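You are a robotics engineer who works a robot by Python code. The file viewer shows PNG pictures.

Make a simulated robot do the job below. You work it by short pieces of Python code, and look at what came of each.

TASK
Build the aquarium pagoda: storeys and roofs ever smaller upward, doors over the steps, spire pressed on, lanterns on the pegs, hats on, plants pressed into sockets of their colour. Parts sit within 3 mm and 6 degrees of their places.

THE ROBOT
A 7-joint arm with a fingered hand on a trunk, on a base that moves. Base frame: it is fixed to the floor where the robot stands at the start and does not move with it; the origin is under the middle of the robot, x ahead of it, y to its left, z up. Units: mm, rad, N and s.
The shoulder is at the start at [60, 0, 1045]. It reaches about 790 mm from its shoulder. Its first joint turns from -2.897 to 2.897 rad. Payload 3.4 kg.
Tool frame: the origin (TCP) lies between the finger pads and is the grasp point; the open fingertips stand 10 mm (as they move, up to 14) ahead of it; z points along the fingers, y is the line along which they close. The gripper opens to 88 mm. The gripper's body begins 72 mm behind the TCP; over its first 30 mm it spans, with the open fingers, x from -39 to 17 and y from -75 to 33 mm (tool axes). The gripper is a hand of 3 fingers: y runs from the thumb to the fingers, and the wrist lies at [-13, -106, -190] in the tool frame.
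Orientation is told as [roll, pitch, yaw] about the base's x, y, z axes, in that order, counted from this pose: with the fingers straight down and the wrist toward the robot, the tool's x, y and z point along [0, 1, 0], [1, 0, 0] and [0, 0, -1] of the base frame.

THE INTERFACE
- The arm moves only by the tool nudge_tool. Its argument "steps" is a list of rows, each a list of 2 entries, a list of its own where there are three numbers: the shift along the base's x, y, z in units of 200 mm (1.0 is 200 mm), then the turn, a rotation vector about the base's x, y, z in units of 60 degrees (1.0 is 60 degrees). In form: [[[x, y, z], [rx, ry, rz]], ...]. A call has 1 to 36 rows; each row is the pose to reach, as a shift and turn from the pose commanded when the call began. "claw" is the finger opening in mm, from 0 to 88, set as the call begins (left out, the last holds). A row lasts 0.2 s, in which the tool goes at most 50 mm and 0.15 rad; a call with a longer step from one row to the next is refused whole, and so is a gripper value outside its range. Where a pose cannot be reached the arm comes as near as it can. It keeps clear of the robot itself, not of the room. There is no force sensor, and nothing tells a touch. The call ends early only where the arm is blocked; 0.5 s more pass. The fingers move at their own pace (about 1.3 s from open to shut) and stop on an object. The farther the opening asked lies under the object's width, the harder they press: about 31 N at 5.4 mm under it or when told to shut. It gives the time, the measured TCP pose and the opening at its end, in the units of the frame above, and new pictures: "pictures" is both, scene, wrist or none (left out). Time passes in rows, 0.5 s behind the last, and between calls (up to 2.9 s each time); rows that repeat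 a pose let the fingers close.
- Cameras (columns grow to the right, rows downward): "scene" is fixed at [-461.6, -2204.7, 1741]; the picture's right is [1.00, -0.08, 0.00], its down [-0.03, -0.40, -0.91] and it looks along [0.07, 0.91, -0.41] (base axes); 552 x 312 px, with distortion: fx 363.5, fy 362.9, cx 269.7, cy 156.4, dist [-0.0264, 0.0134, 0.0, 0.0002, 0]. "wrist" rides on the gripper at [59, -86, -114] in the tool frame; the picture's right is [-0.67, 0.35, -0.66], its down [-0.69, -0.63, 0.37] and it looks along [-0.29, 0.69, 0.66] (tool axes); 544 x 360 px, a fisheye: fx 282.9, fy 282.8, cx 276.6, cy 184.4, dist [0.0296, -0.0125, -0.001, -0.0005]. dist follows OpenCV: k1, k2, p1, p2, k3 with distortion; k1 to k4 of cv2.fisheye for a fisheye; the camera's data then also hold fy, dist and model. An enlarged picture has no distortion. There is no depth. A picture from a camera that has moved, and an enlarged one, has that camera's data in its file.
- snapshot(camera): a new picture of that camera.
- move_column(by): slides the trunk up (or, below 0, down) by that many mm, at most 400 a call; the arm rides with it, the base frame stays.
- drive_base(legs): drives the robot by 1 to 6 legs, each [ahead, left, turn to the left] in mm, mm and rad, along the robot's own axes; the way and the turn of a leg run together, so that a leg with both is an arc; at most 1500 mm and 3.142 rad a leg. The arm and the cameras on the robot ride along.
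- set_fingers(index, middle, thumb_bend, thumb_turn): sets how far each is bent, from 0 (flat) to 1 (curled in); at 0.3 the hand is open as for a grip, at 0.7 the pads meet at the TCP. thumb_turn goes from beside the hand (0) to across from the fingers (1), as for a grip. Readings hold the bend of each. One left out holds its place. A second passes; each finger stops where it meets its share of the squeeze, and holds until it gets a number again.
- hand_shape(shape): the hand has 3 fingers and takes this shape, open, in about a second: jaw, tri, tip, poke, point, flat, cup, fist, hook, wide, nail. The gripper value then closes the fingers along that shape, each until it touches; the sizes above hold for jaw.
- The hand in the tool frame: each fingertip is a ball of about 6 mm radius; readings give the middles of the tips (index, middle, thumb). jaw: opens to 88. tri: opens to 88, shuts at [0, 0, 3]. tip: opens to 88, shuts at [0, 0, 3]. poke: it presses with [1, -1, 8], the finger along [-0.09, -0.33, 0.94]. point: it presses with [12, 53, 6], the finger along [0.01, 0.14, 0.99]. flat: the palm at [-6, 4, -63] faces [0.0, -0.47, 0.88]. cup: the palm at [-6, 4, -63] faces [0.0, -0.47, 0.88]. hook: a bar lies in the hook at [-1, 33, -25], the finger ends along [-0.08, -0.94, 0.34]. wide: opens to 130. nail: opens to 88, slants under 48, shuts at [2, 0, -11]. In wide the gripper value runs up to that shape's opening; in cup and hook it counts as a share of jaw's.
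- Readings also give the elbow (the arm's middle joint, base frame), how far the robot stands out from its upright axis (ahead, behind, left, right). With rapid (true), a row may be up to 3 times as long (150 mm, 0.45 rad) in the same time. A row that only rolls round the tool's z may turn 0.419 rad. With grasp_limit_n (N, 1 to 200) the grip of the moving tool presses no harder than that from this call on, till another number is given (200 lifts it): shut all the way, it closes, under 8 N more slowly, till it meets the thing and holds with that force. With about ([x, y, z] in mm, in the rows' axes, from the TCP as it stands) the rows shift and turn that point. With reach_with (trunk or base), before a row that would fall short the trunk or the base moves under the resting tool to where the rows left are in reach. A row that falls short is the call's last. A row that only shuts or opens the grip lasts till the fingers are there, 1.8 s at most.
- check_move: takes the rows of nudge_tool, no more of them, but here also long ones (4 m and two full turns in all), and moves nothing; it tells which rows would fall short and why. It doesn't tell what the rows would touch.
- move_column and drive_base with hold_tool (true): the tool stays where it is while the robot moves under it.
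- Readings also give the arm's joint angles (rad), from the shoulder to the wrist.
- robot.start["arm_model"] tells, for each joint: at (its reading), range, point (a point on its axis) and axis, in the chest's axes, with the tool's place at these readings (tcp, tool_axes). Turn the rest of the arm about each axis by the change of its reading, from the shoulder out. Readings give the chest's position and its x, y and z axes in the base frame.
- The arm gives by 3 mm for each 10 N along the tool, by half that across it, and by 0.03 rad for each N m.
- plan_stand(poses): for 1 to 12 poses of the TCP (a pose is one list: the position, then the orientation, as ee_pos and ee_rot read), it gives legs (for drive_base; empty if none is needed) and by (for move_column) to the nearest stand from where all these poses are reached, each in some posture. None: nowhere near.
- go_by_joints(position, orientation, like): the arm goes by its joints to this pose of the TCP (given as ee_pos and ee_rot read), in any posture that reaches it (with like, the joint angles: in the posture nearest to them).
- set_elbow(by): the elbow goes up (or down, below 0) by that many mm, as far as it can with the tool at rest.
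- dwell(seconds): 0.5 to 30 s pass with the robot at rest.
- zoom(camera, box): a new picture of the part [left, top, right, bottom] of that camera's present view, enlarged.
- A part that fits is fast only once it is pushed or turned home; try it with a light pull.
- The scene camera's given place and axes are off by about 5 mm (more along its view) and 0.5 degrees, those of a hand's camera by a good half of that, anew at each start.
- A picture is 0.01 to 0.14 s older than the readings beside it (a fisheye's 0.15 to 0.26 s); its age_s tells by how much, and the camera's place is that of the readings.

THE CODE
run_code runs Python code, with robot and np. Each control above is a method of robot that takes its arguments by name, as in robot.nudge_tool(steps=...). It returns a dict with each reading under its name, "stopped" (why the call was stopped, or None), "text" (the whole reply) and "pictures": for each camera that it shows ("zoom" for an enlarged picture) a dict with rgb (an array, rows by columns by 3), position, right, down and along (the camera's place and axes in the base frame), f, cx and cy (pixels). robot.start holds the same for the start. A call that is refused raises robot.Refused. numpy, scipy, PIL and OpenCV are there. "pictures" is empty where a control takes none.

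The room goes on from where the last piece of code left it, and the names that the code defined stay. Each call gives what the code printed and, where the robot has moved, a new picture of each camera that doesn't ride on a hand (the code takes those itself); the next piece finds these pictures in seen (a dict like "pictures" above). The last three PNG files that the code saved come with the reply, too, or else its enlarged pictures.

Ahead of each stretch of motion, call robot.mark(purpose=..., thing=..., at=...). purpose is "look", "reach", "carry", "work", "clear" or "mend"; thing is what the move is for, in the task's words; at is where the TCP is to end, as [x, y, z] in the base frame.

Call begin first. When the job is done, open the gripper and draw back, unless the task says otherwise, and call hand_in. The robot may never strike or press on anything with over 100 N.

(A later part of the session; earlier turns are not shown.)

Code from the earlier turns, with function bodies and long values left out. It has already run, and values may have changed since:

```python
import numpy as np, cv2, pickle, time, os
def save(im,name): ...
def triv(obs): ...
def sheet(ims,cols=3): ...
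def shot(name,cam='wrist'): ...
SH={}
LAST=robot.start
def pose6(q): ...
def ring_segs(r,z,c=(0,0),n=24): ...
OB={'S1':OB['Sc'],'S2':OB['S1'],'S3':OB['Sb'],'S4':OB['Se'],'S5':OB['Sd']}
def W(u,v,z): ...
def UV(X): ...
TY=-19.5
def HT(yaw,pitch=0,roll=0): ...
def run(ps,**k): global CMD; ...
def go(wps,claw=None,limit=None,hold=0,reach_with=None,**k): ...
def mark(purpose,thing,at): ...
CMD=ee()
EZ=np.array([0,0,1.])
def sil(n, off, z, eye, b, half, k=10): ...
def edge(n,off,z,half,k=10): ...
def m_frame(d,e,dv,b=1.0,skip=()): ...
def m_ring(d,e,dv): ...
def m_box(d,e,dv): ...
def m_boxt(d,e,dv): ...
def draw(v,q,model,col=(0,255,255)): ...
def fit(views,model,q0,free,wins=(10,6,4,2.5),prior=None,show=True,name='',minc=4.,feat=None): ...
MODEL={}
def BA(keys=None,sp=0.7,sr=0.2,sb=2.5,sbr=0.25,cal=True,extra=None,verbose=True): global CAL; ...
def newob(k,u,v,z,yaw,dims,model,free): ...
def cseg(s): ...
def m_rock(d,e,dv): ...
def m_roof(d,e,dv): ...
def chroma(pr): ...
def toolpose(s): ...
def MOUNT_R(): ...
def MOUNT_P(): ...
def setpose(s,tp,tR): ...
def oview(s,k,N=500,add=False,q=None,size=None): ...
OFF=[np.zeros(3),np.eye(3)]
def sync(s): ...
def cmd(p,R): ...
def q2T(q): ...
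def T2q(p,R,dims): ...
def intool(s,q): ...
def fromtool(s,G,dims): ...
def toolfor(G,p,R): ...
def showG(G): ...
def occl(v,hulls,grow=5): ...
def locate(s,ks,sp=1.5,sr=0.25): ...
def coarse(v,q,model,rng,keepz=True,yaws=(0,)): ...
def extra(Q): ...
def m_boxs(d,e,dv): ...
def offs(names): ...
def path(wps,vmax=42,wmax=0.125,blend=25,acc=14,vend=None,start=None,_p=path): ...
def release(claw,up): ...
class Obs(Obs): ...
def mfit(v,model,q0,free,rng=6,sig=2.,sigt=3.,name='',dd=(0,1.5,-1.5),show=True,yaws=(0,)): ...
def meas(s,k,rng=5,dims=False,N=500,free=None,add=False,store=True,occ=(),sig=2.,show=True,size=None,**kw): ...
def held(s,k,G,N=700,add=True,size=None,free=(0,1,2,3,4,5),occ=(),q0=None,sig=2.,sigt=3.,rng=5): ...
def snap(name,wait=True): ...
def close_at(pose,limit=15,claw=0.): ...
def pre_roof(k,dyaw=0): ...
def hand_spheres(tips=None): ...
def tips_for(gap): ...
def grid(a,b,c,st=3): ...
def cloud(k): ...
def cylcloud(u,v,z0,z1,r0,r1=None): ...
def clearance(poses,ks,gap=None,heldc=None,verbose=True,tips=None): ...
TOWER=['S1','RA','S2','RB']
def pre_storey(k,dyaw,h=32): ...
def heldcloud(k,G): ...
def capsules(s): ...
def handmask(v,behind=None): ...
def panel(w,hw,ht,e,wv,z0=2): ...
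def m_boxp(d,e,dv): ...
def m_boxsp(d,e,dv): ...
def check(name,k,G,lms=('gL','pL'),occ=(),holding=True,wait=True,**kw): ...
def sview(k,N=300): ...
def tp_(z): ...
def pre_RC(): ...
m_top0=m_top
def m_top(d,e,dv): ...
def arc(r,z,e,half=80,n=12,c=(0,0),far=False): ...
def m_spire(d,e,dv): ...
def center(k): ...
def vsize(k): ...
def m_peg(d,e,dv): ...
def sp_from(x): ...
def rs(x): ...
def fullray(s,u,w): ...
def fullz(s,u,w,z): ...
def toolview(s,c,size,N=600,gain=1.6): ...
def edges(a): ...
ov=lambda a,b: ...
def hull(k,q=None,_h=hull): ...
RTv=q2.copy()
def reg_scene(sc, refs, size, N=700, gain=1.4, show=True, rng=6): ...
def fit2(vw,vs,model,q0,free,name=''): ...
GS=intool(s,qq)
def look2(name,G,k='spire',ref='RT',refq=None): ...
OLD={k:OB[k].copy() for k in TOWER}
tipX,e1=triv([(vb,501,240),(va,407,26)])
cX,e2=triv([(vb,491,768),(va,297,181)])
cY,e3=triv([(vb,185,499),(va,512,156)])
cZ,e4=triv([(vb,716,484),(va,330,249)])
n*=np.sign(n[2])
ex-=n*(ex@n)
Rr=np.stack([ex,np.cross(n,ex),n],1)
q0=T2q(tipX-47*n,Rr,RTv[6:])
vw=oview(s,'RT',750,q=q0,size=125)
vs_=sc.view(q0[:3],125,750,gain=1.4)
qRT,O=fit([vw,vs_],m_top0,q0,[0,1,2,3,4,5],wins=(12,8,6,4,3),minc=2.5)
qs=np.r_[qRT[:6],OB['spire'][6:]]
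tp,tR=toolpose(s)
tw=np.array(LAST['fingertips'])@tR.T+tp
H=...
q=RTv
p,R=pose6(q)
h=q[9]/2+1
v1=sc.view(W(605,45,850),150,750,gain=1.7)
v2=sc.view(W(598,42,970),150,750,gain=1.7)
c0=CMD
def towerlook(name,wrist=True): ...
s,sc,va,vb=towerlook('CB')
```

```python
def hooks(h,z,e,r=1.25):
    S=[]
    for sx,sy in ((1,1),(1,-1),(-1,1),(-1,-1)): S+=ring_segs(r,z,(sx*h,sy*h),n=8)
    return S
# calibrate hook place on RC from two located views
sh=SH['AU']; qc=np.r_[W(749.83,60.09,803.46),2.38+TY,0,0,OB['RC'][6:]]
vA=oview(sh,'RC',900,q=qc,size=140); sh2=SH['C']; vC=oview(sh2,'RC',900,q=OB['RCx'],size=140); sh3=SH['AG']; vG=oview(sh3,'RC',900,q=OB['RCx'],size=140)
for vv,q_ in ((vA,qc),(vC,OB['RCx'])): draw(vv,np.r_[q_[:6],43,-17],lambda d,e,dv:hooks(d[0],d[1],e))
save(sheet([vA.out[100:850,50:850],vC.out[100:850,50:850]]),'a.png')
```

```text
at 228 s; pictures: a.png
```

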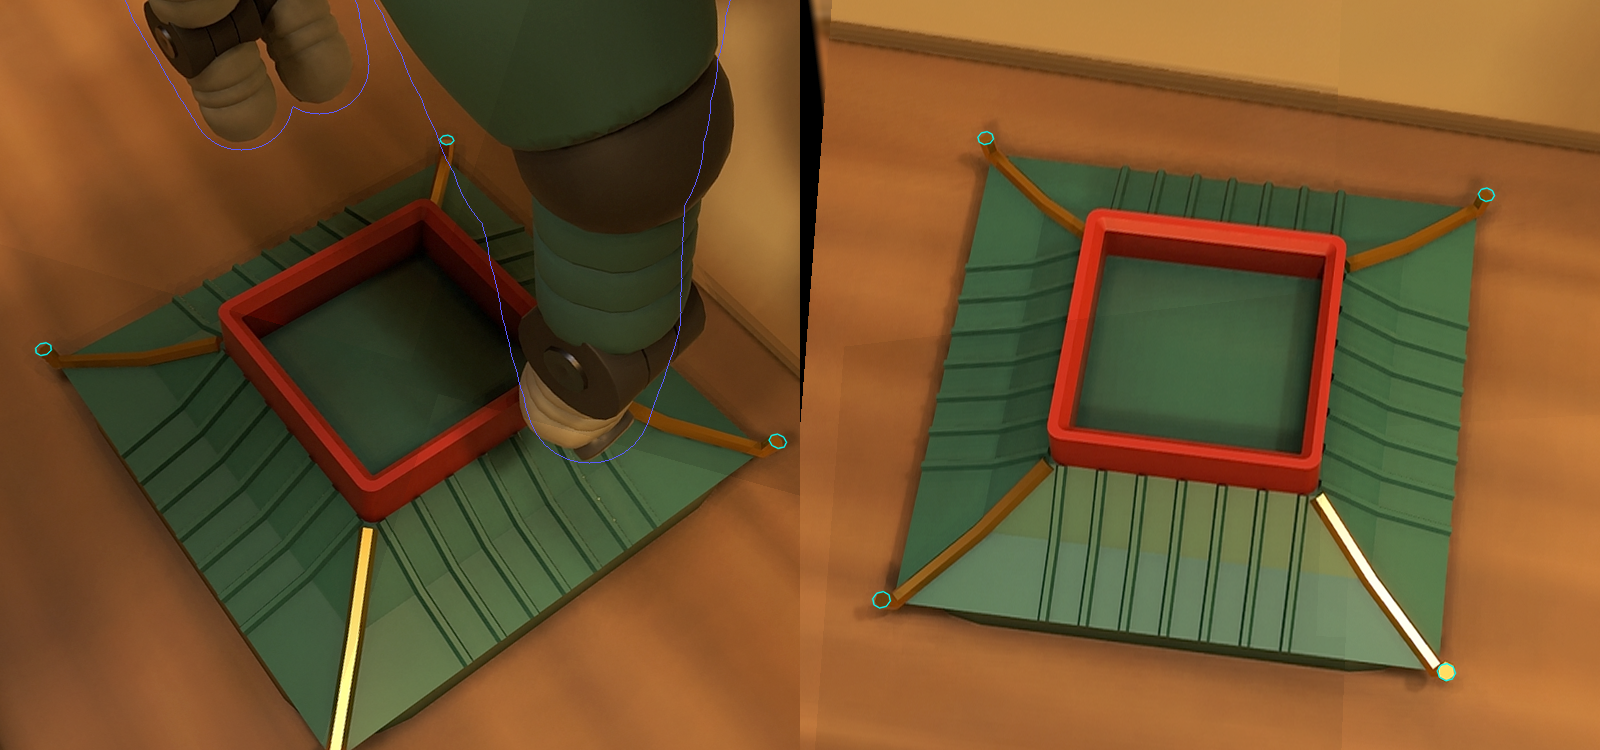

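```python
import inspect
print({k:(UV(OLD[k]).round(1),(OLD[k][3]-TY).round(1),OLD[k][6:].round(1)) for k in OLD})
print(OB.keys())
print(LAST)
print(UV(CMD[0]),CMD[1])
va=SH['S_CB'].view(W(600,40,930),330,750,gain=1.4)
for k in ('RA','RB','RD','RC'): draw(va,OLD[k],m_roof)
draw(va,RTv,m_top)
vb=SH['CB'].view(W(600,40,1030),190,750,gain=1.4); save(sheet([va,vb]),'a.png')
```

```text
{'S1': (array([610.7,  48.5, 797. ]), np.float64(91.3), array([56.8, 36.3])), 'RA': (array([610.2,  48.8, 853.4]), np.float64(1.4), array([ 59.9,  54.1,   9.6, 102.1,  20. ,   8.8])), 'S2': (array([609.4,  48.8, 845.1]), np.float64(-88.7), array([51., 36.])), 'RB': (array([609.9,  48.2, 901.3]), np.float64(1.4), array([53.8, 48.1,  9.6, 96. , 20. ,  8.8])), 'S3': (array([610.2,  48.7, 893.3]), np.float64(180.6), array([45.2, 35.8])), 'RD': (array([610. ,  48.3, 949.2]), np.float64(0.9), array([47.8, 42.1,  9.6, 90. , 20. ,  8.8])), 'S4': (array([610.1,  48. , 941.3]), np.float64(91.2), array([39.2, 35.8])), 'RC': (array([610. ,  48.1, 997.2]), np.float64(1.4), array([41.7, 36.2,  9.6, 83.9, 19.9,  8.8])), 'S5': (array([610.3,  47.8, 989.2]), np.float64(90.8), array([33.3, 35.8])), 'RT': (array([ 609.1,   48.5, 1045.3]), np.float64(0.9), array([23.9,  3.8, 10.1, 77.9, 21. ,  9.7]))}
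dict_keys(['S1', 'S2', 'S3', 'S4', 'S5', 'F', 'gR', 'pR', 'gL', 'pL', 'RC', 'S1a', 'S1b', 'RA', 'RB', 'S3x', 'RD', 'S4x', 'RCx', 'S5x', 'RT', 'spire', 'kR', 'kL'])
{'stopped': None, 'text': 'time_s: 228.0\nee_pos: [603.7, -151.2, 1057.0]\nee_rot: [-0.059, 0.01, -0.335]\nfinger_gap: 8.8\nshape: jaw\nbend: [0.66, 0.67, 0.65, 1.0]\nfingertips: [[4.9, 10.2, 2.9], [-8.7, 9.5, 3.4], [0.4, -11.4, 1.9]]\njoint angles: [0.925, 0.703, 1.611, 1.695, -1.227, 1.105, 0.89]\nelbow: [214.2, -229.0, 1240.8]\ntrunk travel left (down, up): [-517.0, 73.0]\nrobot x, y, heading: [70.1, -63.5, -0.327]\nstands out: [577.0, 259.0, 257.0, 264.0]\nchest position: [69.1, -60.2, 1042.3]\nchest axes: [[0.9469, -0.3214, 0.0004], [0.3214, 0.9469, -0.0004], [-0.0002, 0.0005, 1.0]]', 'time_s': 228.0, 'ee_pos': [603.7, -151.2, 1057.0], 'ee_rot': [-0.059, 0.01, -0.335], 'finger_gap': 8.8, 'shape': 'jaw', 'bend': [0.66, 0.67, 0.65, 1.0], 'fingertips': [[4.9, 10.2, 2.9], [-8.7, 9.5, 3.4], [0.4, -11.4, 1.9]], 'joint angles': [0.925, 0.703, 1.611, 1.695, -1.227, 1.105, 0.89], 'elbow': [214.2, -229.0, 1240.8], 'trunk travel left (down, up)': [-517.0, 73.0], 'robot x, y, heading': [70.1, -63.5, -0.327], 'stands out': [577.0, 259.0, 257.0, 264.0], 'chest position': [69.1, -60.2, 1042.3], 'chest axes': [[0.9469, -0.3214, 0.0004], [0.3214, 0.9469, -0.0004], [-0.0002, 0.0005, 1.0]], 'pictures': {}}
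[ 618.69   57.33 1055.91] [[ 0.33  0.94 -0.03]
 [ 0.94 -0.33 -0.05]
 [-0.06 -0.01 -1.  ]]
at 228 s; pictures: a.png
```

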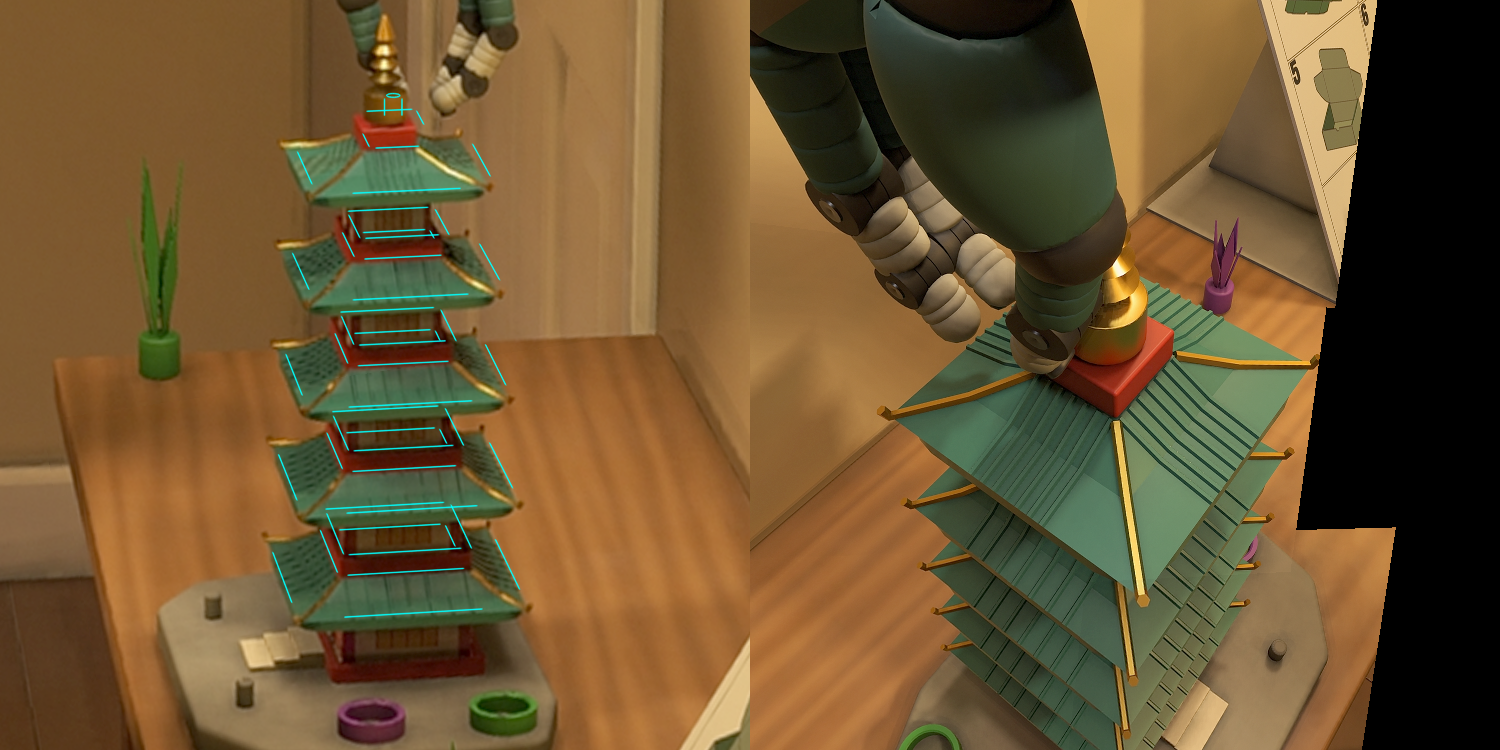

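```python
p0,R0=CMD
p1=p0+W(4,13,1)-W(0,0,0)
mark('mend','spire',p1)
run([(p0+(p1-p0)*f,R0) for f in (0.1,0.22,0.36,0.52,0.7,0.87,1.0)])
s,sc,va,vb=towerlook('CC')
```

```text
t 229.8 stop None uvz [ 623.4   71.4 1056.6] rpy(T) [-3.3  0.6  0.2] gap 7.0 q [ 0.86  0.7   1.57  1.66 -1.23  1.11  0.91] elb [ 284. -134. 1244.] chestz 1042.3
   n 7 err(uvz) [ 0.7  1.1 -0.3] rot [ -3.33   0.   -19.23]
[[4.9, 10.2, 2.9], [-8.7, 9.5, 3.4], [-0.4, -10.7, 2.9]]
at 230 s; pictures: scene, a.png
```

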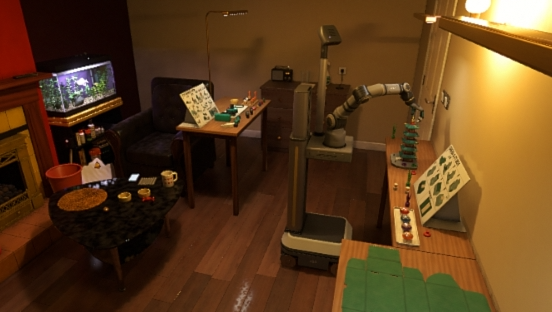

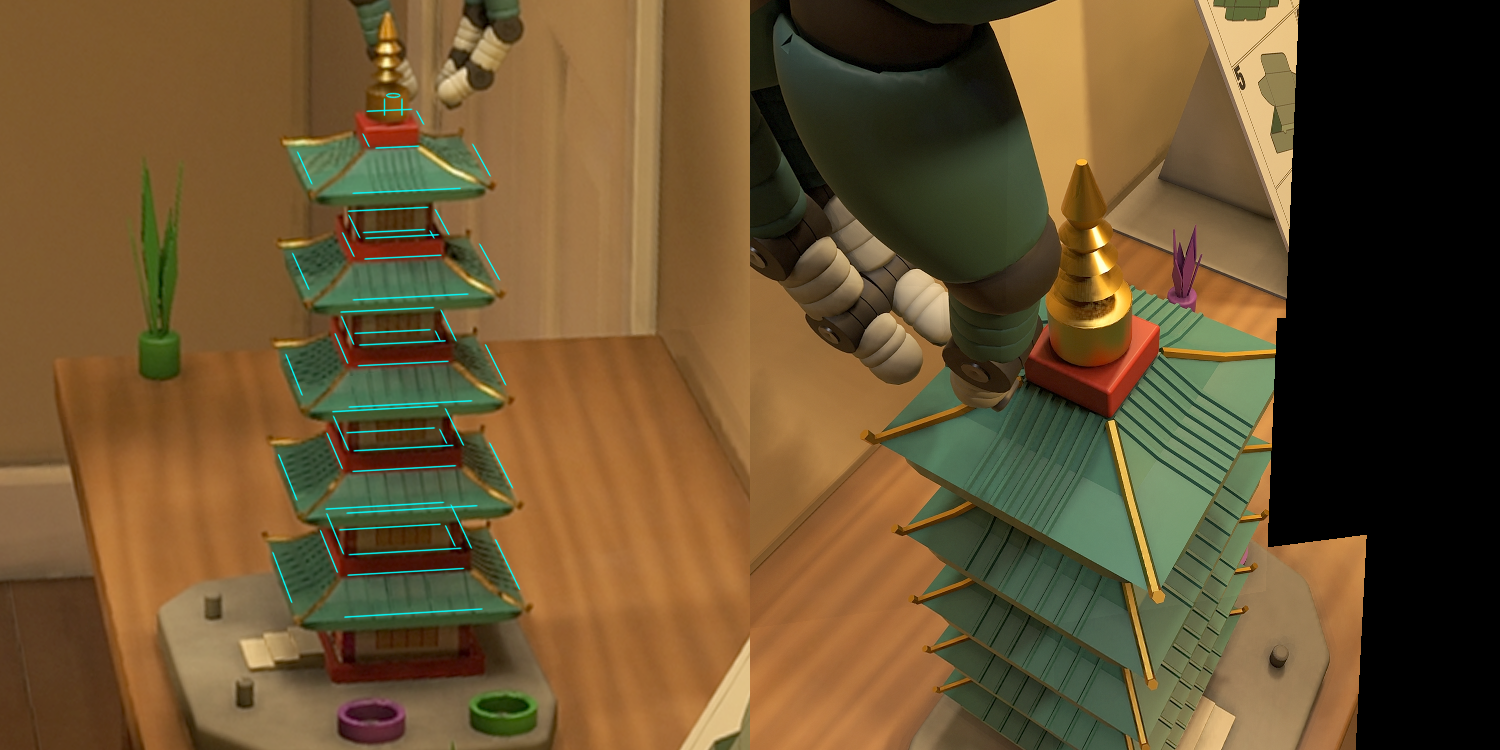

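```python
print(list(SH.keys()))
print({k:UV(OB[k]).round(2) for k in ('gL','pL','gR','pR','kL','kR','F')})
s=SH['CC']
vs=[]
for l in ('gL','pL','kL','kR','pR','gR'):
    try:
        v=oview(s,l,400,add=True); draw(v,OB[l],MODEL[l]); vs.append(v)
    except Exception as e: print(l,e)
save(sheet(vs),'a.png')
r=robot.snapshot(camera='wrist')
from PIL import Image
Image.fromarray(r['pictures']['wrist']['rgb']).resize((1088,720)).save('b.png')
```

```text
['A', 'S', 'B', 'C', 'D', 'E', 'S_E', 'F', 'G', 'H', 'I', 'J', 'K', 'L', 'M', 'N', 'M2', 'O', 'P', 'Q', 'R', 'R2', 'R3', 'T', 'U', 'V', 'W', 'W2', 'X', 'Y', 'Y1', 'Y2', 'Z', 'Z1', 'Z2', 'AA', 'AB', 'AC', 'S_AC', 'AD', 'AE', 'AF', 'AG', 'AH', 'AI', 'AJ', 'AK', 'AL', 'AM', 'AN', 'AO', 'AP', 'AQ', 'AR', 'AS', 'AT', 'AU', 'S_AU', 'AV', 'AW', 'AX', 'AY', 'AZ', 'BA', 'BB', 'BC', 'BD', 'BE', 'BF', 'BG', 'BH', 'BI', 'BJ', 'BK', 'S_BK', 'BL', 'BM', 'BN', 'BO', 'S_BO', 'BP', 'BQ', 'BR', 'BS', 'BT', 'BU', 'BV', 'BW', 'S_BW', 'BX', 'S_BX', 'BY', 'S_BY', 'BZ', 'S_BZ', 'CA', 'S_CA', 'CB', 'S_CB', 'CC', 'S_CC']
{'gL': array([640.19, 138.06, 805.59]), 'pL': array([582.28, 136.44, 805.85]), 'gR': array([644.89, -39.44, 805.9 ]), 'pR': array([587.12, -41.03, 805.95]), 'kL': array([533.54,  98.16, 796.06]), 'kR': array([536.36,  -5.36, 796.99]), 'F': array([610.44,  48.33, 805.05])}
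at 230 s; pictures: a.png, b.png
```

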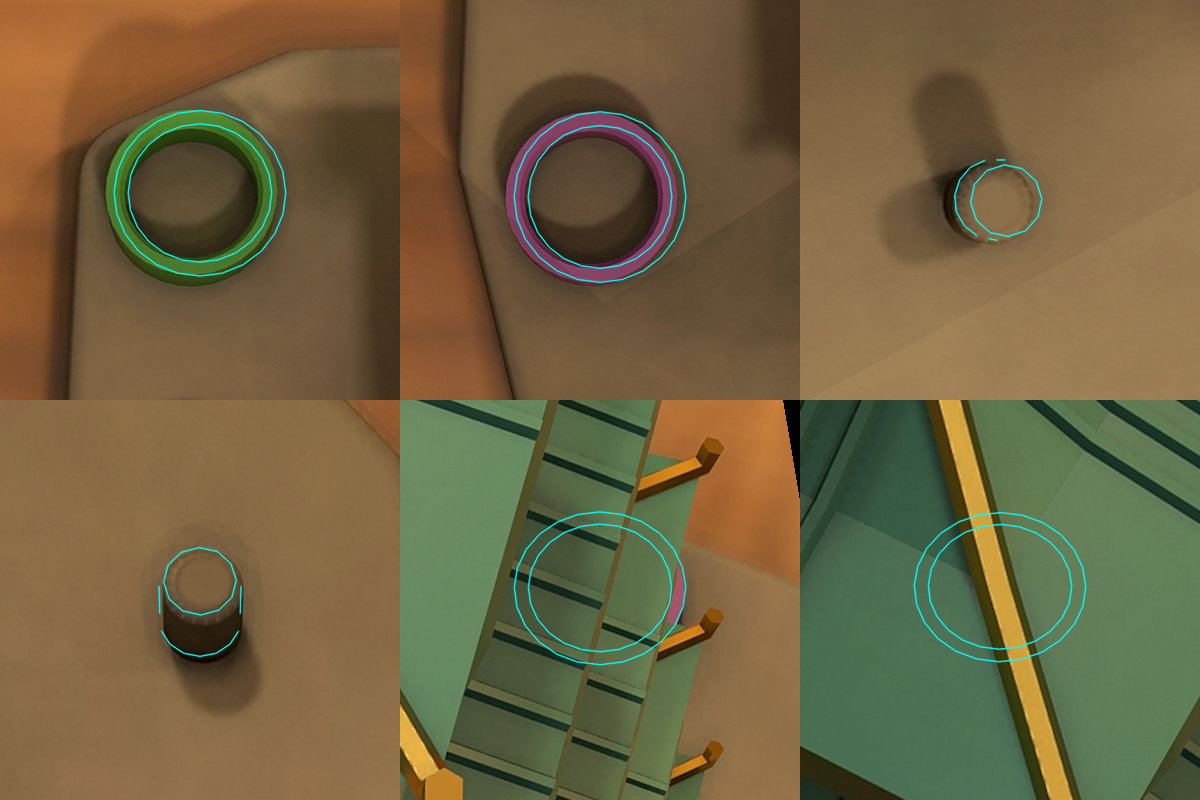

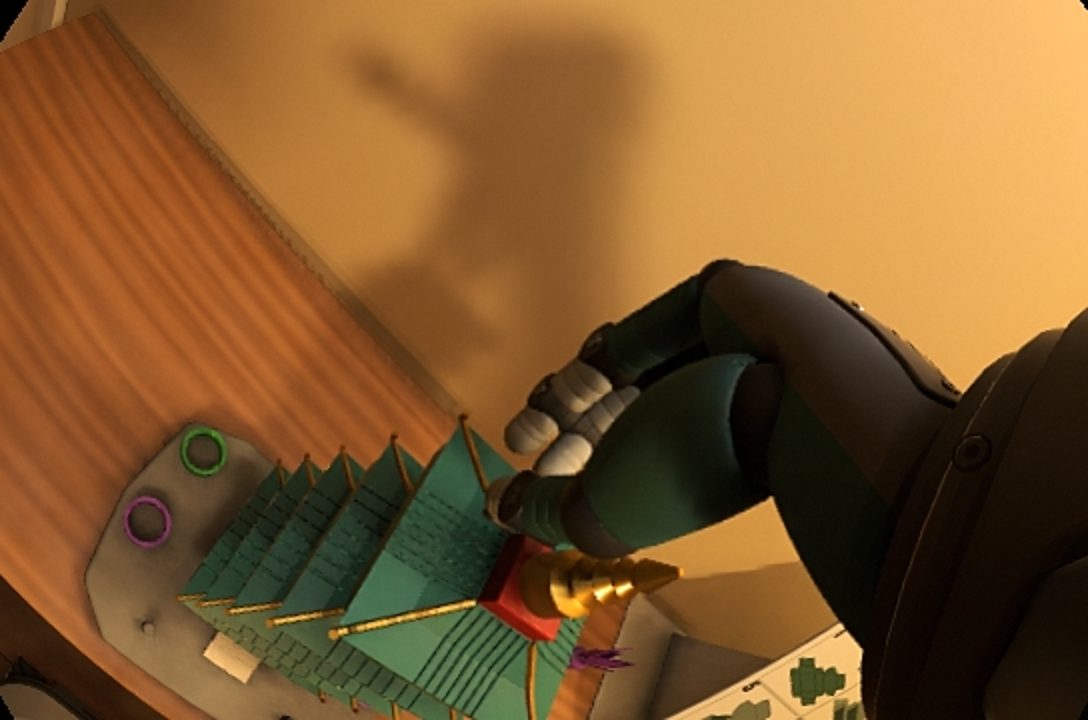

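```python
s=SH['CC']
for l in ('gL','pL','kR'): meas(s,l,add=False,rng=4,free=[0,1,2],show=True)
locate(s,['gL','pL','kR'],sp=1.5,sr=0.2)
def hookpts(k,q=None):
    q=OLD[k] if q is None else q; we=q[9]; h=we/2+1; z=-17 if k!='RT' else -18
    p,R=pose6(q); return {n:p+R@np.array([a*h,b*h,z]) for n,(a,b) in dict(NL=(-1,1),FL=(1,1),NR=(-1,-1),FR=(1,-1)).items()}
from PIL import ImageDraw
ims=[];HV={}
for k in ('RT','RC','RD','RB','RA'):
    for n in ('FL','NL','NR'):
        X=hookpts(k)[n]
        try: s.add(X,30)
        except Exception as e: pass
        v=s.view(X,20,240,gain=1.4); HV[k,n]=v
        ims.append(v)
print([a for a in dir(ims[0]) if not a.startswith('_')])
print([a for a in dir(s) if not a.startswith('_')])
save(sheet(ims,cols=3),'a.png')
```

```text
CC:gL uvz [639.8  139.52 807.66] yawT 0.00 [0. 0.]  inl 47/48 med 0.10
CC:pL uvz [582.04 137.94 807.81] yawT 0.00 [0. 0.]  inl 48/48 med 0.09
CC:kR uvz [536.03  -6.59 791.41] yawT 0.00 [0. 0.]  inl 18/28 med 0.17
locate CC [-0.23 -1.51 -1.61] [ 0.01 -0.12  0.03] sd [0.42 0.62 0.13 0.14 0.09 0.02] [('gL', 0.17), ('pL', 0.17), ('kR', 0.56)]
['Rv', 'c', 'dirc', 'dots', 'f', 'im', 'line', 'onz', 'out', 'proj', 'ray', 's']
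['R0', 'add', 'box', 'cam', 'cmd', 'cover', 'fix', 'full', 'fullpx', 'name', 'ortho', 'p0', 'pose', 'rd', 'sample', 'tiles', 'view', 'wrist']
at 230 s; pictures: a.png
```

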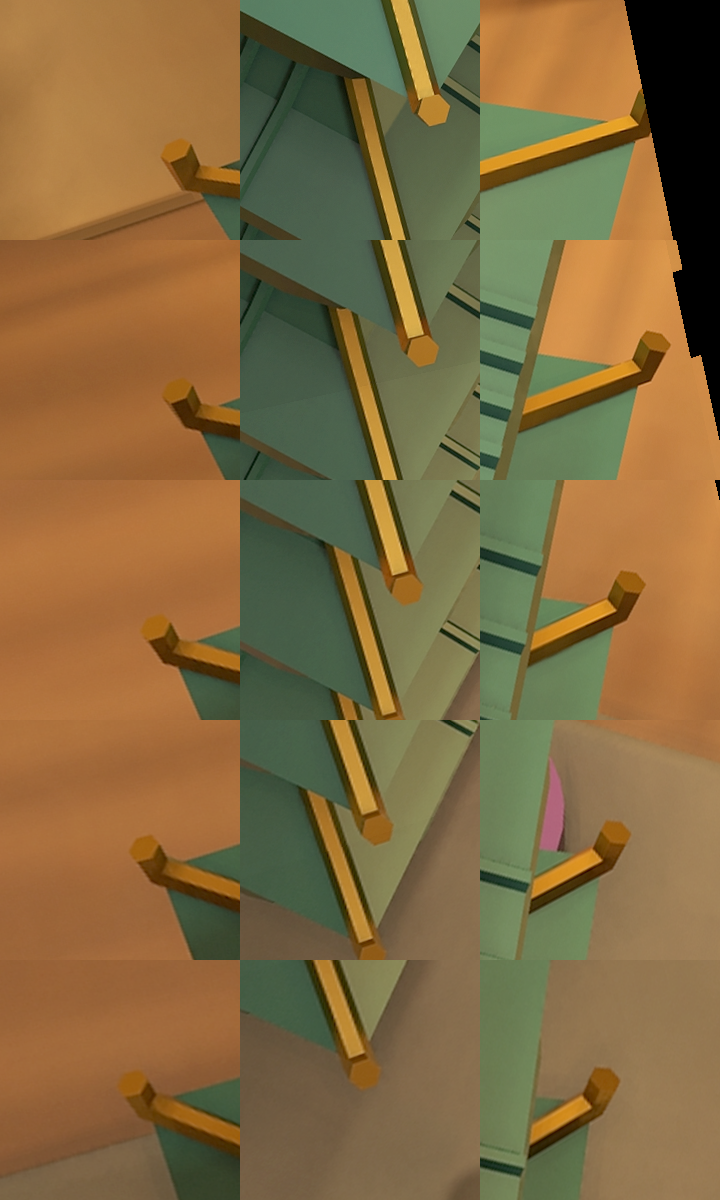

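```python
px={('RT','FL'):(177,149),('RT','NL'):(192,110),('RC','FL'):(177,149),('RC','NL'):(183,111),('RC','NR'):(174,102),('RD','FL'):(157,147),('RD','NL'):(167,109),('RD','NR'):(149,103),('RB','FL'):(146,127),('RB','NL'):(137,110),('RB','NR'):(134,113),('RA','FL'):(134,123),('RA','NL'):(125,114),('RA','NR'):(123,120)}
for (k,n),(a,b) in px.items():
    X=hookpts(k)[n]; Y=HV[k,n].onz(a,b,X[2]); print(k,n,UV(Y-X).round(2),UV(Y).round(1))
ims=[]
for nm in ('S_BK','S_BO','S_BW','S_BZ','S_CC'):
    sc=SH[nm]; f0=sc.fix; sc.fix=SH['S_BZ'].fix
    ims.append(sc.view(W(600,40,930),330,500,gain=1.4)); sc.fix=f0
    print(nm,len(sc.tiles))
save(sheet(ims),'a.png')
```

```text
RT FL [-4.8  -3.09  0.  ] [ 643.6   85.9 1027.3]
RT NL [-4.73 -3.88  0.  ] [ 563.8   83.9 1027.3]
RC FL [-4.44 -3.38  0.  ] [647.5  88.6 980.2]
RC NL [-4.21 -3.3   0.  ] [561.9  86.7 980.2]
RC NR [-4.07 -2.74  0.  ] [564.1   1.3 980.2]
RD FL [-3.46 -2.08  0.  ] [651.8  92.9 932.2]
RD NL [-3.   -2.73  0.  ] [560.3  90.9 932.2]
RD NR [-2.13 -2.03  0.  ] [562.6  -0.4 932.2]
RB FL [-1.32 -1.9   0.  ] [656.3  96.5 884.3]
RB NL [-0.94 -1.38  0.  ] [558.7  94.6 884.3]
RB NR [-1.09 -0.79  0.  ] [561.   -2.8 884.3]
RA FL [-0.62 -1.08  0.  ] [660.4 101.  836.4]
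RA NL [-0.21 -0.62  0.  ] [556.7  98.9 836.4]
RA NR [-0.3  0.   0. ] [559.2  -4.5 836.4]
S_BK 2
S_BO 1
S_BW 1
S_BZ 1
S_CC 4
at 230 s; pictures: a.png
```

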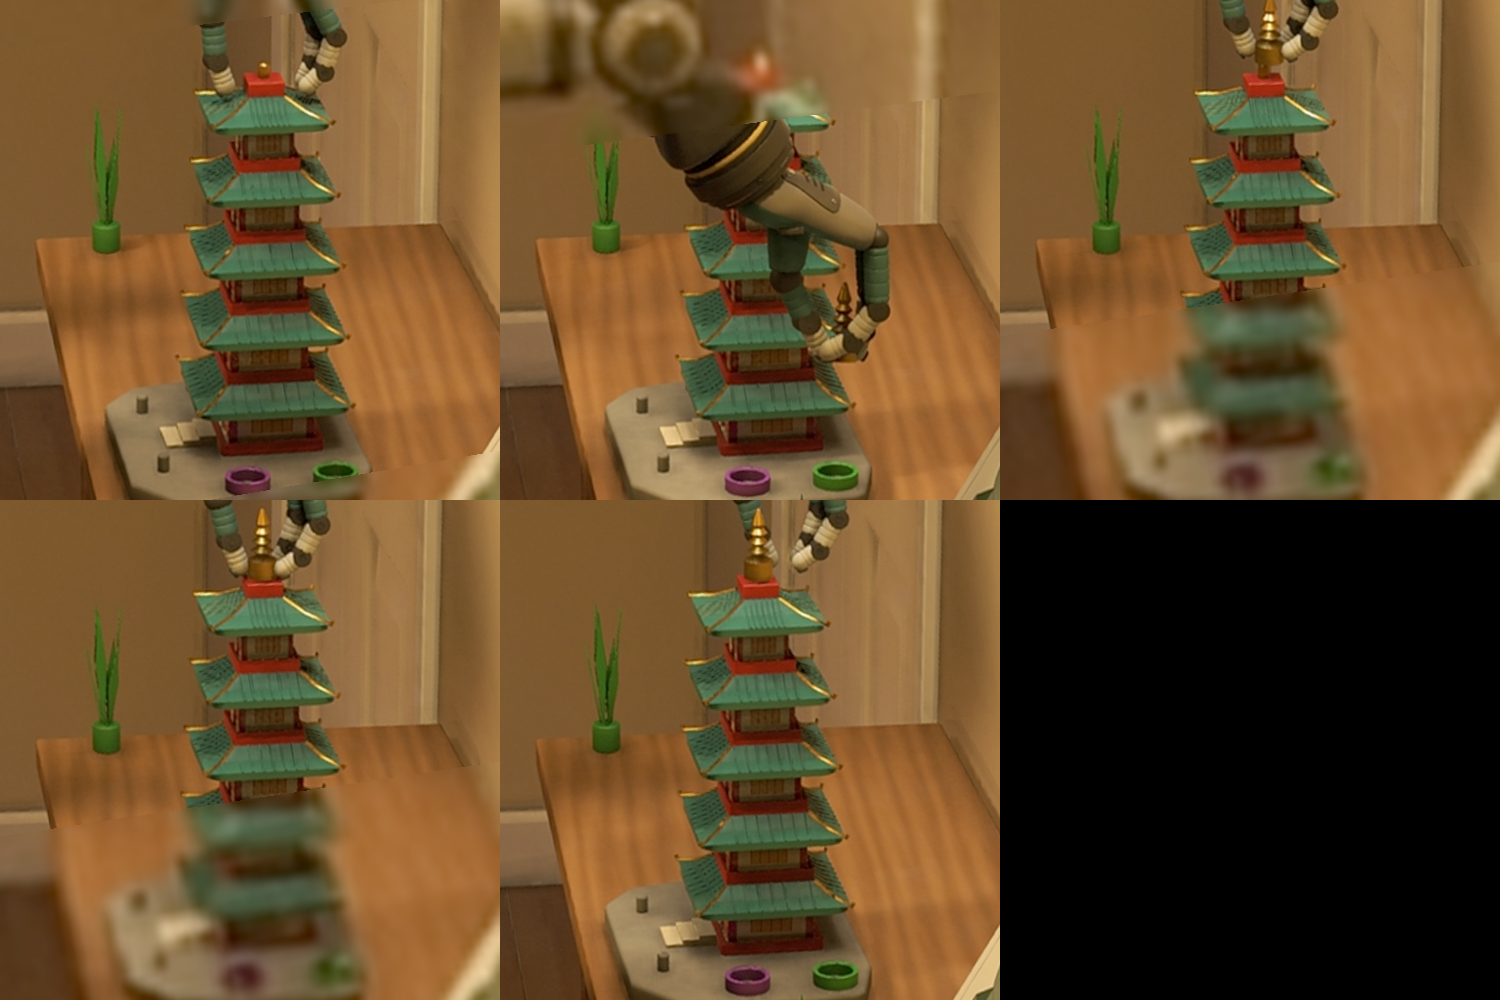

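```python
import cv2
from scipy import ndimage, optimize
def scview(nm,X,size,N):
    sc=SH[nm]; f0=sc.fix; sc.fix=SH['S_BZ'].fix; v=sc.view(X,size,N,gain=1.4); sc.fix=f0; return v
def shift2(a,b,box):
    A=np.asarray(a.im,float); B=np.asarray(b.im,float)
    l,t,r,bt=box; yy,xx=np.mgrid[t:bt,l:r]
    A=ndimage.gaussian_filter(A,(1,1,0)); B=ndimage.gaussian_filter(B,(1,1,0)); a0=A[t:bt,l:r]; a0=(a0-a0.mean((0,1)))/a0.std()
    def f(d):
        b0=np.stack([ndimage.map_coordinates(B[...,c],[yy+d[1],xx+d[0]],order=1) for c in range(3)],-1); b0=(b0-b0.mean((0,1)))/b0.std(); return ((a0-b0)**2).mean()
    best=min((f((x,y)),x,y) for x in range(-24,25,4) for y in range(-8,9,4))
    o=optimize.minimize(f,best[1:],method='Nelder-Mead',options=dict(initial_simplex=np.array([best[1:]]*3)+np.array([[0,0],[1,0],[0,1.]])))
    return o.x,o.fun
def scdiff(n0,n1,show=False):
    ims=[]
    for k in ('RT','RC','RD','RB','RA','F'):
        X=(OLD[k][:3]+[0,0,-12] if k!='F' else OB['F'][:3])+W(0,-25,0)-W(0,0,0)
        a=scview(n0,X,150,600); b=scview(n1,X,150,600); w=(OLD[k][9] if k!='F' else 60)*2
        box=(int(300-w*0.9),260 if k!='F' else 270,int(300+w*1.0),370 if k!='F' else 400)
        d,e=shift2(a,b,box); print(k,'shift mm (right, down)',(d/4).round(2),'err %.3f'%e); ims+=[a,b]
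    if show: save(sheet(ims,cols=4),'a.png')
    p,R=SH['S_BZ'].fix; dv=W(610,48,950)-p; print('view dir uvz',(UV(dv)/np.linalg.norm(dv)).round(3))
print(type(scview('S_BK',W(600,40,930),100,100).im))
scdiff('S_BK','S_CC',True)
```

```text
<class 'numpy.ndarray'>
RT shift mm (right, down) [-3.34  1.14] err 0.186
RC shift mm (right, down) [-2.79  1.11] err 0.031
RD shift mm (right, down) [-2.14  0.56] err 0.065
RB shift mm (right, down) [-1.13  0.01] err 0.059
RA shift mm (right, down) [-0.44 -0.15] err 0.033
F shift mm (right, down) [-0.36 -0.37] err 0.018
view dir uvz [ 0.13  0.94 -0.33]
at 230 s; pictures: none, as the robot has not moved
```

```python
s=SH['CC']; print(OB['spire'][6:].round(2)); print('OFF',OFF)
OB['RT']=OLD['RT'].copy(); OB['RT'][:3]+=W(-4.5,-3.3,0)-W(0,0,0)
OB['spire'][:3]=OB['RT'][:3]; OB['spire'][4:6]=0
v1,q1=meas(s,'RT',add=True,occ=['spire'],rng=2,N=700,size=105,sig=0.7,free=[0,1,3])
v2,q2=meas(s,'spire',add=True,rng=2,N=700,size=66,sig=0.7,free=[0,1])
v3,q3=meas(s,'spire',add=False,rng=2,N=700,size=66,sig=3,free=[0,1,2,4,5])
sc=SH['S_CC']; v4=sc.view(OB['RT'][:3]+[0,0,20],80,700,gain=1.4)
save(sheet([v1,v2,v3,v4],cols=2),'a.png')
tp,tR=toolpose(s); print('tool by camera',UV(tp).round(2),'cmd',UV(CMD[0]).round(2),'reading',UV(np.array(LAST['ee_pos'])).round(2))
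```

```text
[ 9.05 13.   47.    7.3  19.    6.35 25.    5.4  31.    4.45 37.  ]
OFF [array([-1.89,  0.89,  2.29]), array([[ 1., -0.,  0.],
       [ 0.,  1.,  0.],
       [-0., -0.,  1.]])]
CC:RT uvz [ 604.82   45.04 1045.34] yawT 1.61 [0. 0.]  inl 48/53 med 0.24
CC:spire uvz [ 604.79   45.06 1045.34] yawT 0.08 [0. 0.]  inl 48/69 med 0.56
CC:spire uvz [ 604.48   45.32 1045.58] yawT 0.08 [0.04 0.29]  inl 52/69 med 0.32
tool by camera [ 623.97   71.12 1055.45] cmd [ 622.69   70.33 1056.91] reading [ 623.43   71.4  1056.7 ]
at 230 s; pictures: a.png
```

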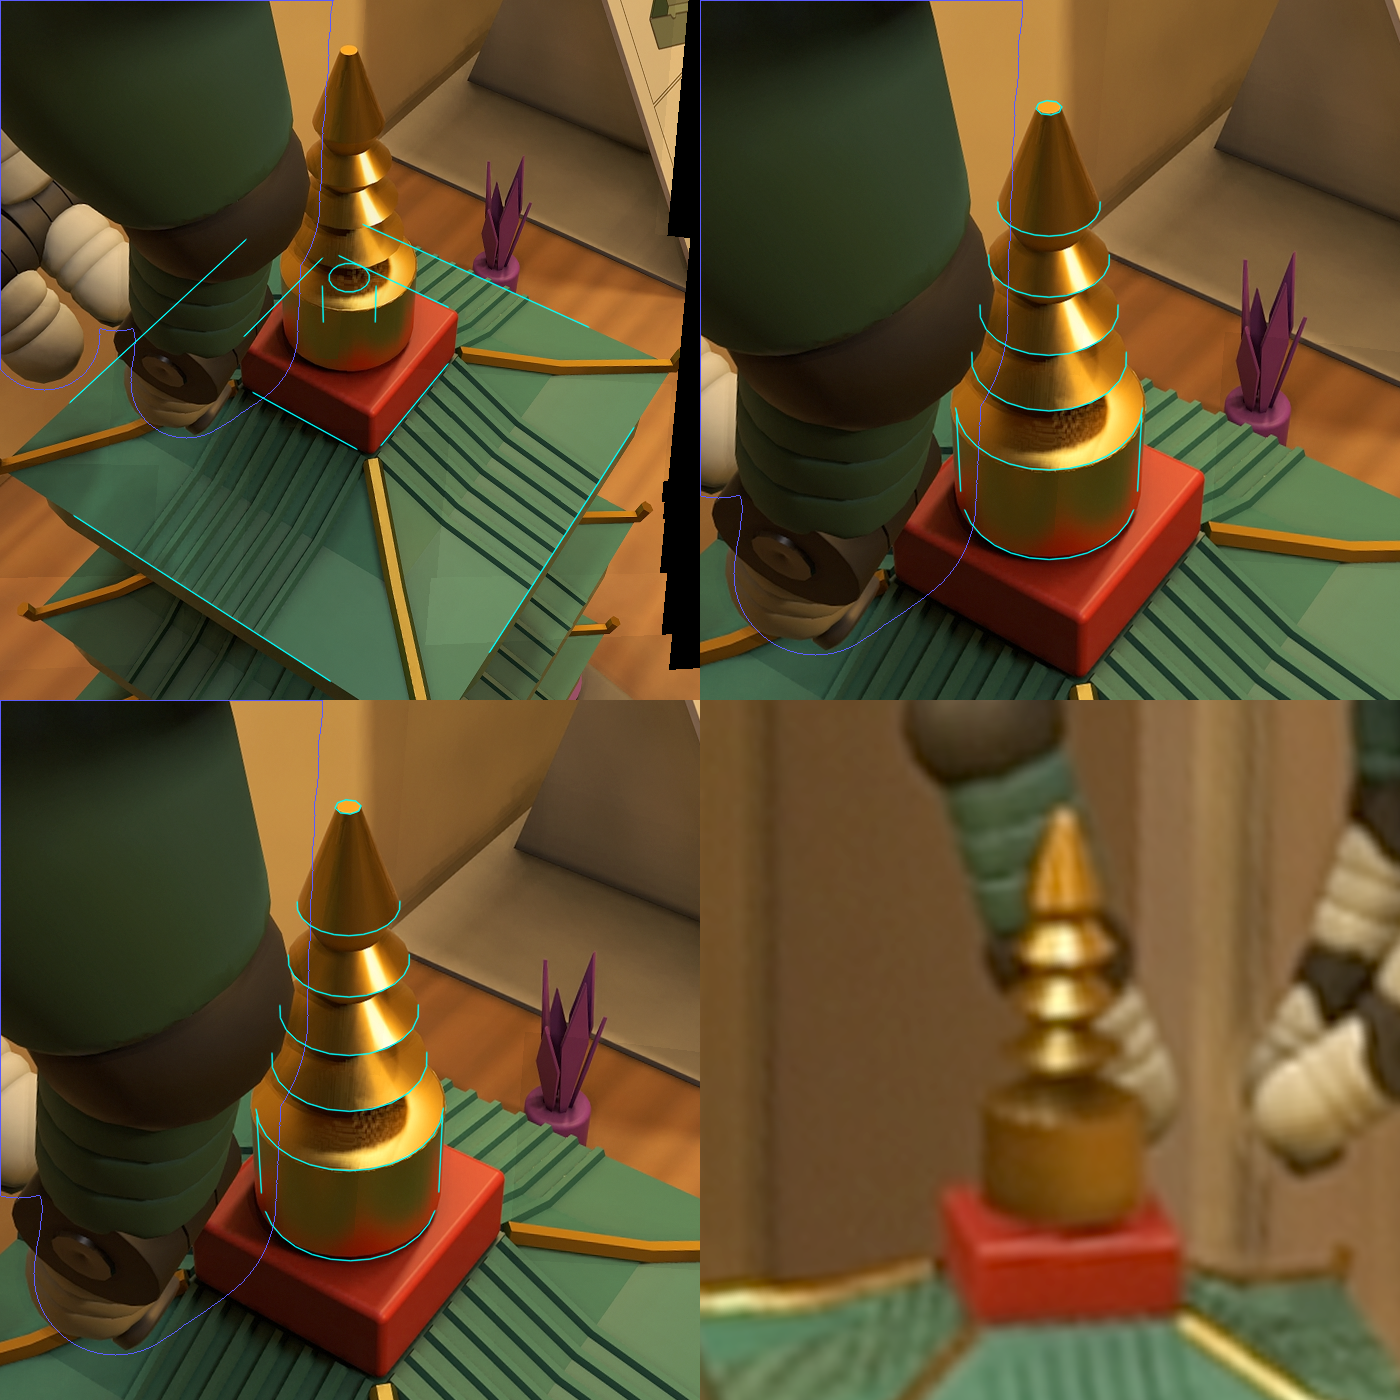

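```python
showG(GS); print(GS)
for nm in ('BU','BV','BW','BX','BY','BZ'):
    s_=SH[nm]; print(nm,s_.rd.get('finger_gap'),s_.rd.get('fingertips'),UV(toolpose(s_)[0]).round(1),UV(s_.cmd[0]).round(1))
s=SH['CC']; v=toolview(s,[0,0,0],60,700); tp,tR=toolpose(s)
def drawtips(v,s,off=(0,0,0),col=(0,255,255)):
    tp,tR=toolpose(s); e=s.pose()[0]
    for t in s.rd['fingertips']:
        c=tp+tR@(np.array(t)+off); d=(c-e)/np.linalg.norm(c-e); a=np.cross(d,EZ); a/=np.linalg.norm(a); b=np.cross(d,a)
        P=[c+6*(np.cos(x)*a+np.sin(x)*b) for x in np.linspace(0,2*np.pi,25)]
        for i in range(24): v.line(P[i],P[i+1],col)
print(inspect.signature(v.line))
drawtips(v,s); drawtips(v,s,(1.4,0.9,1),(255,255,0)); save(sheet([v]),'a.png')
```

```text
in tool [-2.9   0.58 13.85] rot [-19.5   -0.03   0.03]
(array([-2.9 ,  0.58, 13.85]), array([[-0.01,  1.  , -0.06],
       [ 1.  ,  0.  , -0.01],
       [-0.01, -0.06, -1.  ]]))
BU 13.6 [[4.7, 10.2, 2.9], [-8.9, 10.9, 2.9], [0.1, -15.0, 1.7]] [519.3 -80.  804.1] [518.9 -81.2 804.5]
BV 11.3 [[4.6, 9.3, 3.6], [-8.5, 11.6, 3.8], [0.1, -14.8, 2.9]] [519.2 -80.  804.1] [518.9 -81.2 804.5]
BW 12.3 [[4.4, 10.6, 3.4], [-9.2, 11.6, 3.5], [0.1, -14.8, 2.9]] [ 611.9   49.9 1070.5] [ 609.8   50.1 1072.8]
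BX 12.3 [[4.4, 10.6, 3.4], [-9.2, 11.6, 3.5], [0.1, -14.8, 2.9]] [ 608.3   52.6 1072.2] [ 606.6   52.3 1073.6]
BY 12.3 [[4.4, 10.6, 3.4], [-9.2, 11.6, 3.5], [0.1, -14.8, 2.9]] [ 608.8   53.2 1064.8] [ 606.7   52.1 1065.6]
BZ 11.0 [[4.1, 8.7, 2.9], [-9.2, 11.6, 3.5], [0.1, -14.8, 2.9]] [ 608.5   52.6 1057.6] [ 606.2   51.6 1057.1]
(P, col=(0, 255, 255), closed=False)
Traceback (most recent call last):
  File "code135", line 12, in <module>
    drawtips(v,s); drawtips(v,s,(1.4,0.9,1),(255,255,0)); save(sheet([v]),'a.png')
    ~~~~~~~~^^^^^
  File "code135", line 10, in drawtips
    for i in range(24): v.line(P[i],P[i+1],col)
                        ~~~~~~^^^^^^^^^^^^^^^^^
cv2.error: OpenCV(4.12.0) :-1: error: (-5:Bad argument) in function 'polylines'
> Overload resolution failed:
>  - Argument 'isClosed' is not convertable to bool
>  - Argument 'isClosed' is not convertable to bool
at 230 s; pictures: none, as the robot has not moved
```

```python
def drawtips(v,s,off=(0,0,0),col=(0,255,255),idx=(0,1,2)):
    tp,tR=toolpose(s); e=s.pose()[0]
    for i in idx:
        t=s.rd['fingertips'][i]
        c=tp+tR@(np.array(t)+off); d=(c-e)/np.linalg.norm(c-e); a=np.cross(d,EZ); a/=np.linalg.norm(a); b=np.cross(d,a)
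        v.line(np.array([c+6*(np.cos(x)*a+np.sin(x)*b) for x in np.linspace(0,2*np.pi,25)]),col)
s=SH['CC']; v=toolview(s,[0,0,0],60,700); drawtips(v,s); drawtips(v,s,(1.4,0.9,1),(255,255,0))
s2=SH['BZ']; v2=toolview(s2,[0,0,0],60,700); drawtips(v2,s2); drawtips(v2,s2,(1.4,0.9,1),(255,255,0))
s2=SH['BW']; v3=toolview(s2,[0,0,0],60,700); drawtips(v3,s2); drawtips(v3,s2,(1.4,0.9,1),(255,255,0))
sc=SH['S_CC']; v4=sc.view(OB['RT'][:3]+[0,0,20],80,700,gain=1.4); draw(v4,OB['spire'],m_spire)
tp,tR=toolpose(s); e=sc.pose()[0]
for t in s.rd['fingertips']:
    c=tp+tR@np.array(t); d=(c-e)/np.linalg.norm(c-e); a=np.cross(d,EZ); a/=np.linalg.norm(a); b=np.cross(d,a)
    v4.line(np.array([c+6*(np.cos(x)*a+np.sin(x)*b) for x in np.linspace(0,2*np.pi,25)]),(0,255,255))
save(sheet([v,v2,v3,v4],cols=2),'a.png')
```

```text
at 230 s; pictures: a.png
```

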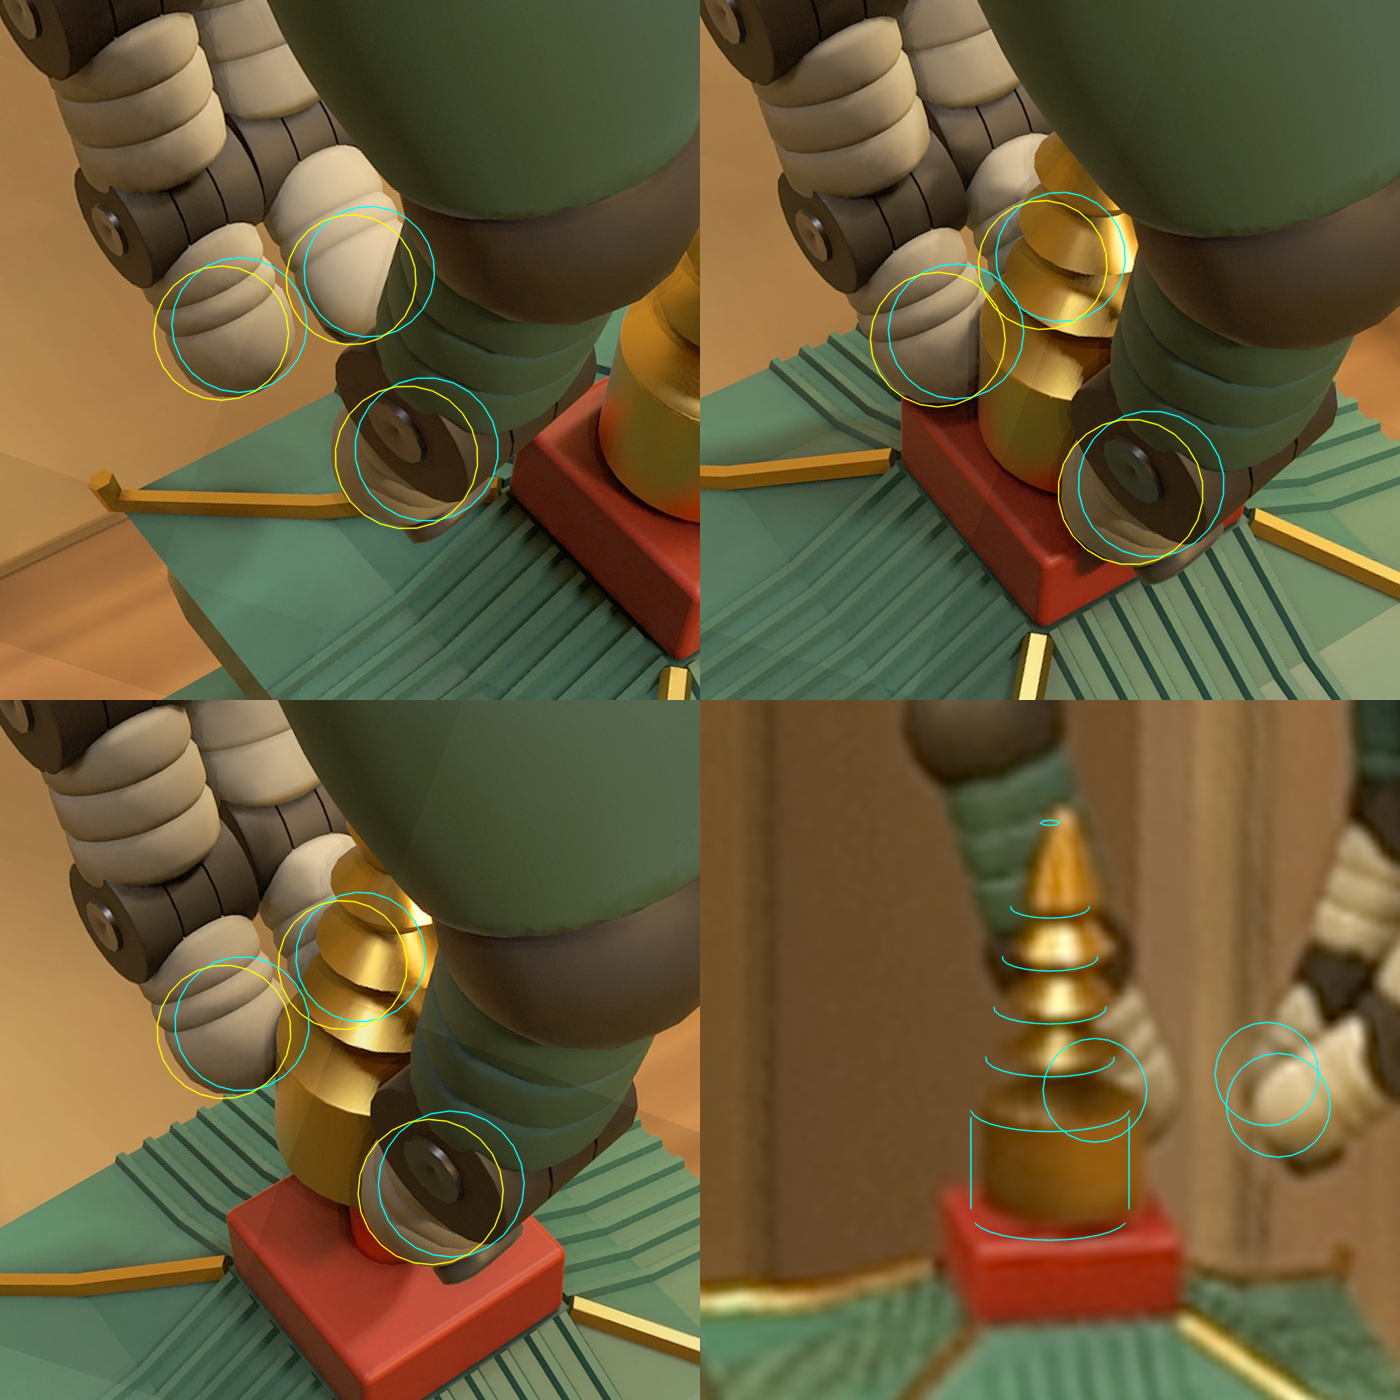

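```python
R0=HT(0)
pg=W(603.0,44.8,1069.0)
mark('reach','spire',pg)
go([(W(604,71,1069),R0),(pg,R0)],claw=36,limit=10,vmax=9,acc=4,blend=8)
def spirelook(name):
    s=snap(name); 
    v1,q1=meas(s,'RT',add=True,occ=['spire'],rng=3,N=700,size=105,sig=0.7,free=[0,1,3],show=False)
    locate(s,['RT'],sp=1.5,sr=0.1)
    v2,q2=meas(s,'spire',add=True,rng=2,N=700,size=66,sig=0.7,free=[0,1,2]); drawtips(v2,s,(0.9,1.5,2),(255,255,0))
    sc=shot('S_'+name,'scene'); sc.fix=SH['S_BZ'].fix; sc.cover([385,100,440,185],45); v4=sc.view(OB['RT'][:3]+[0,0,10],100,700,gain=1.4)
    save(sheet([v2,v4]),'a.png'); showG(intool(s,OB['spire'])); print(LAST['fingertips']); return s
OB['RT']=q1.copy(); OB['spire'][:3]=q1[:3]
s=spirelook('CD')
```

```text
t 232.4 stop None uvz [ 603.9   44.7 1069.3] rpy(T) [ -3.3   0.5 -18.9] gap 35.0 q [ 0.9   0.56  1.56  1.68 -1.18  1.24  1.19] elb [ 263. -120. 1264.] chestz 1042.3
   n 7 err(uvz) [ 0.9 -0.1  0.3] rot [ -3.33   0.45 -38.36]
POOR CD:RT 0.54
locate CD [ 0.05  0.33 -0.83] [-0.   -0.01 -0.01] sd [0.1  0.12 0.23 0.1  0.09 0.09] [('RT', 0.18)]
CD:spire uvz [ 604.31   45.88 1046.46] yawT 0.08 [0. 0.]  inl 41/65 med 0.17
in tool [ 0.67  0.44 23.  ] rot [-19.91   0.02   0.15]
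[[5.1, 23.4, 3.7], [-9.2, 24.0, 2.3], [-0.6, -25.2, 3.0]]
at 233 s; pictures: scene, a.png
```

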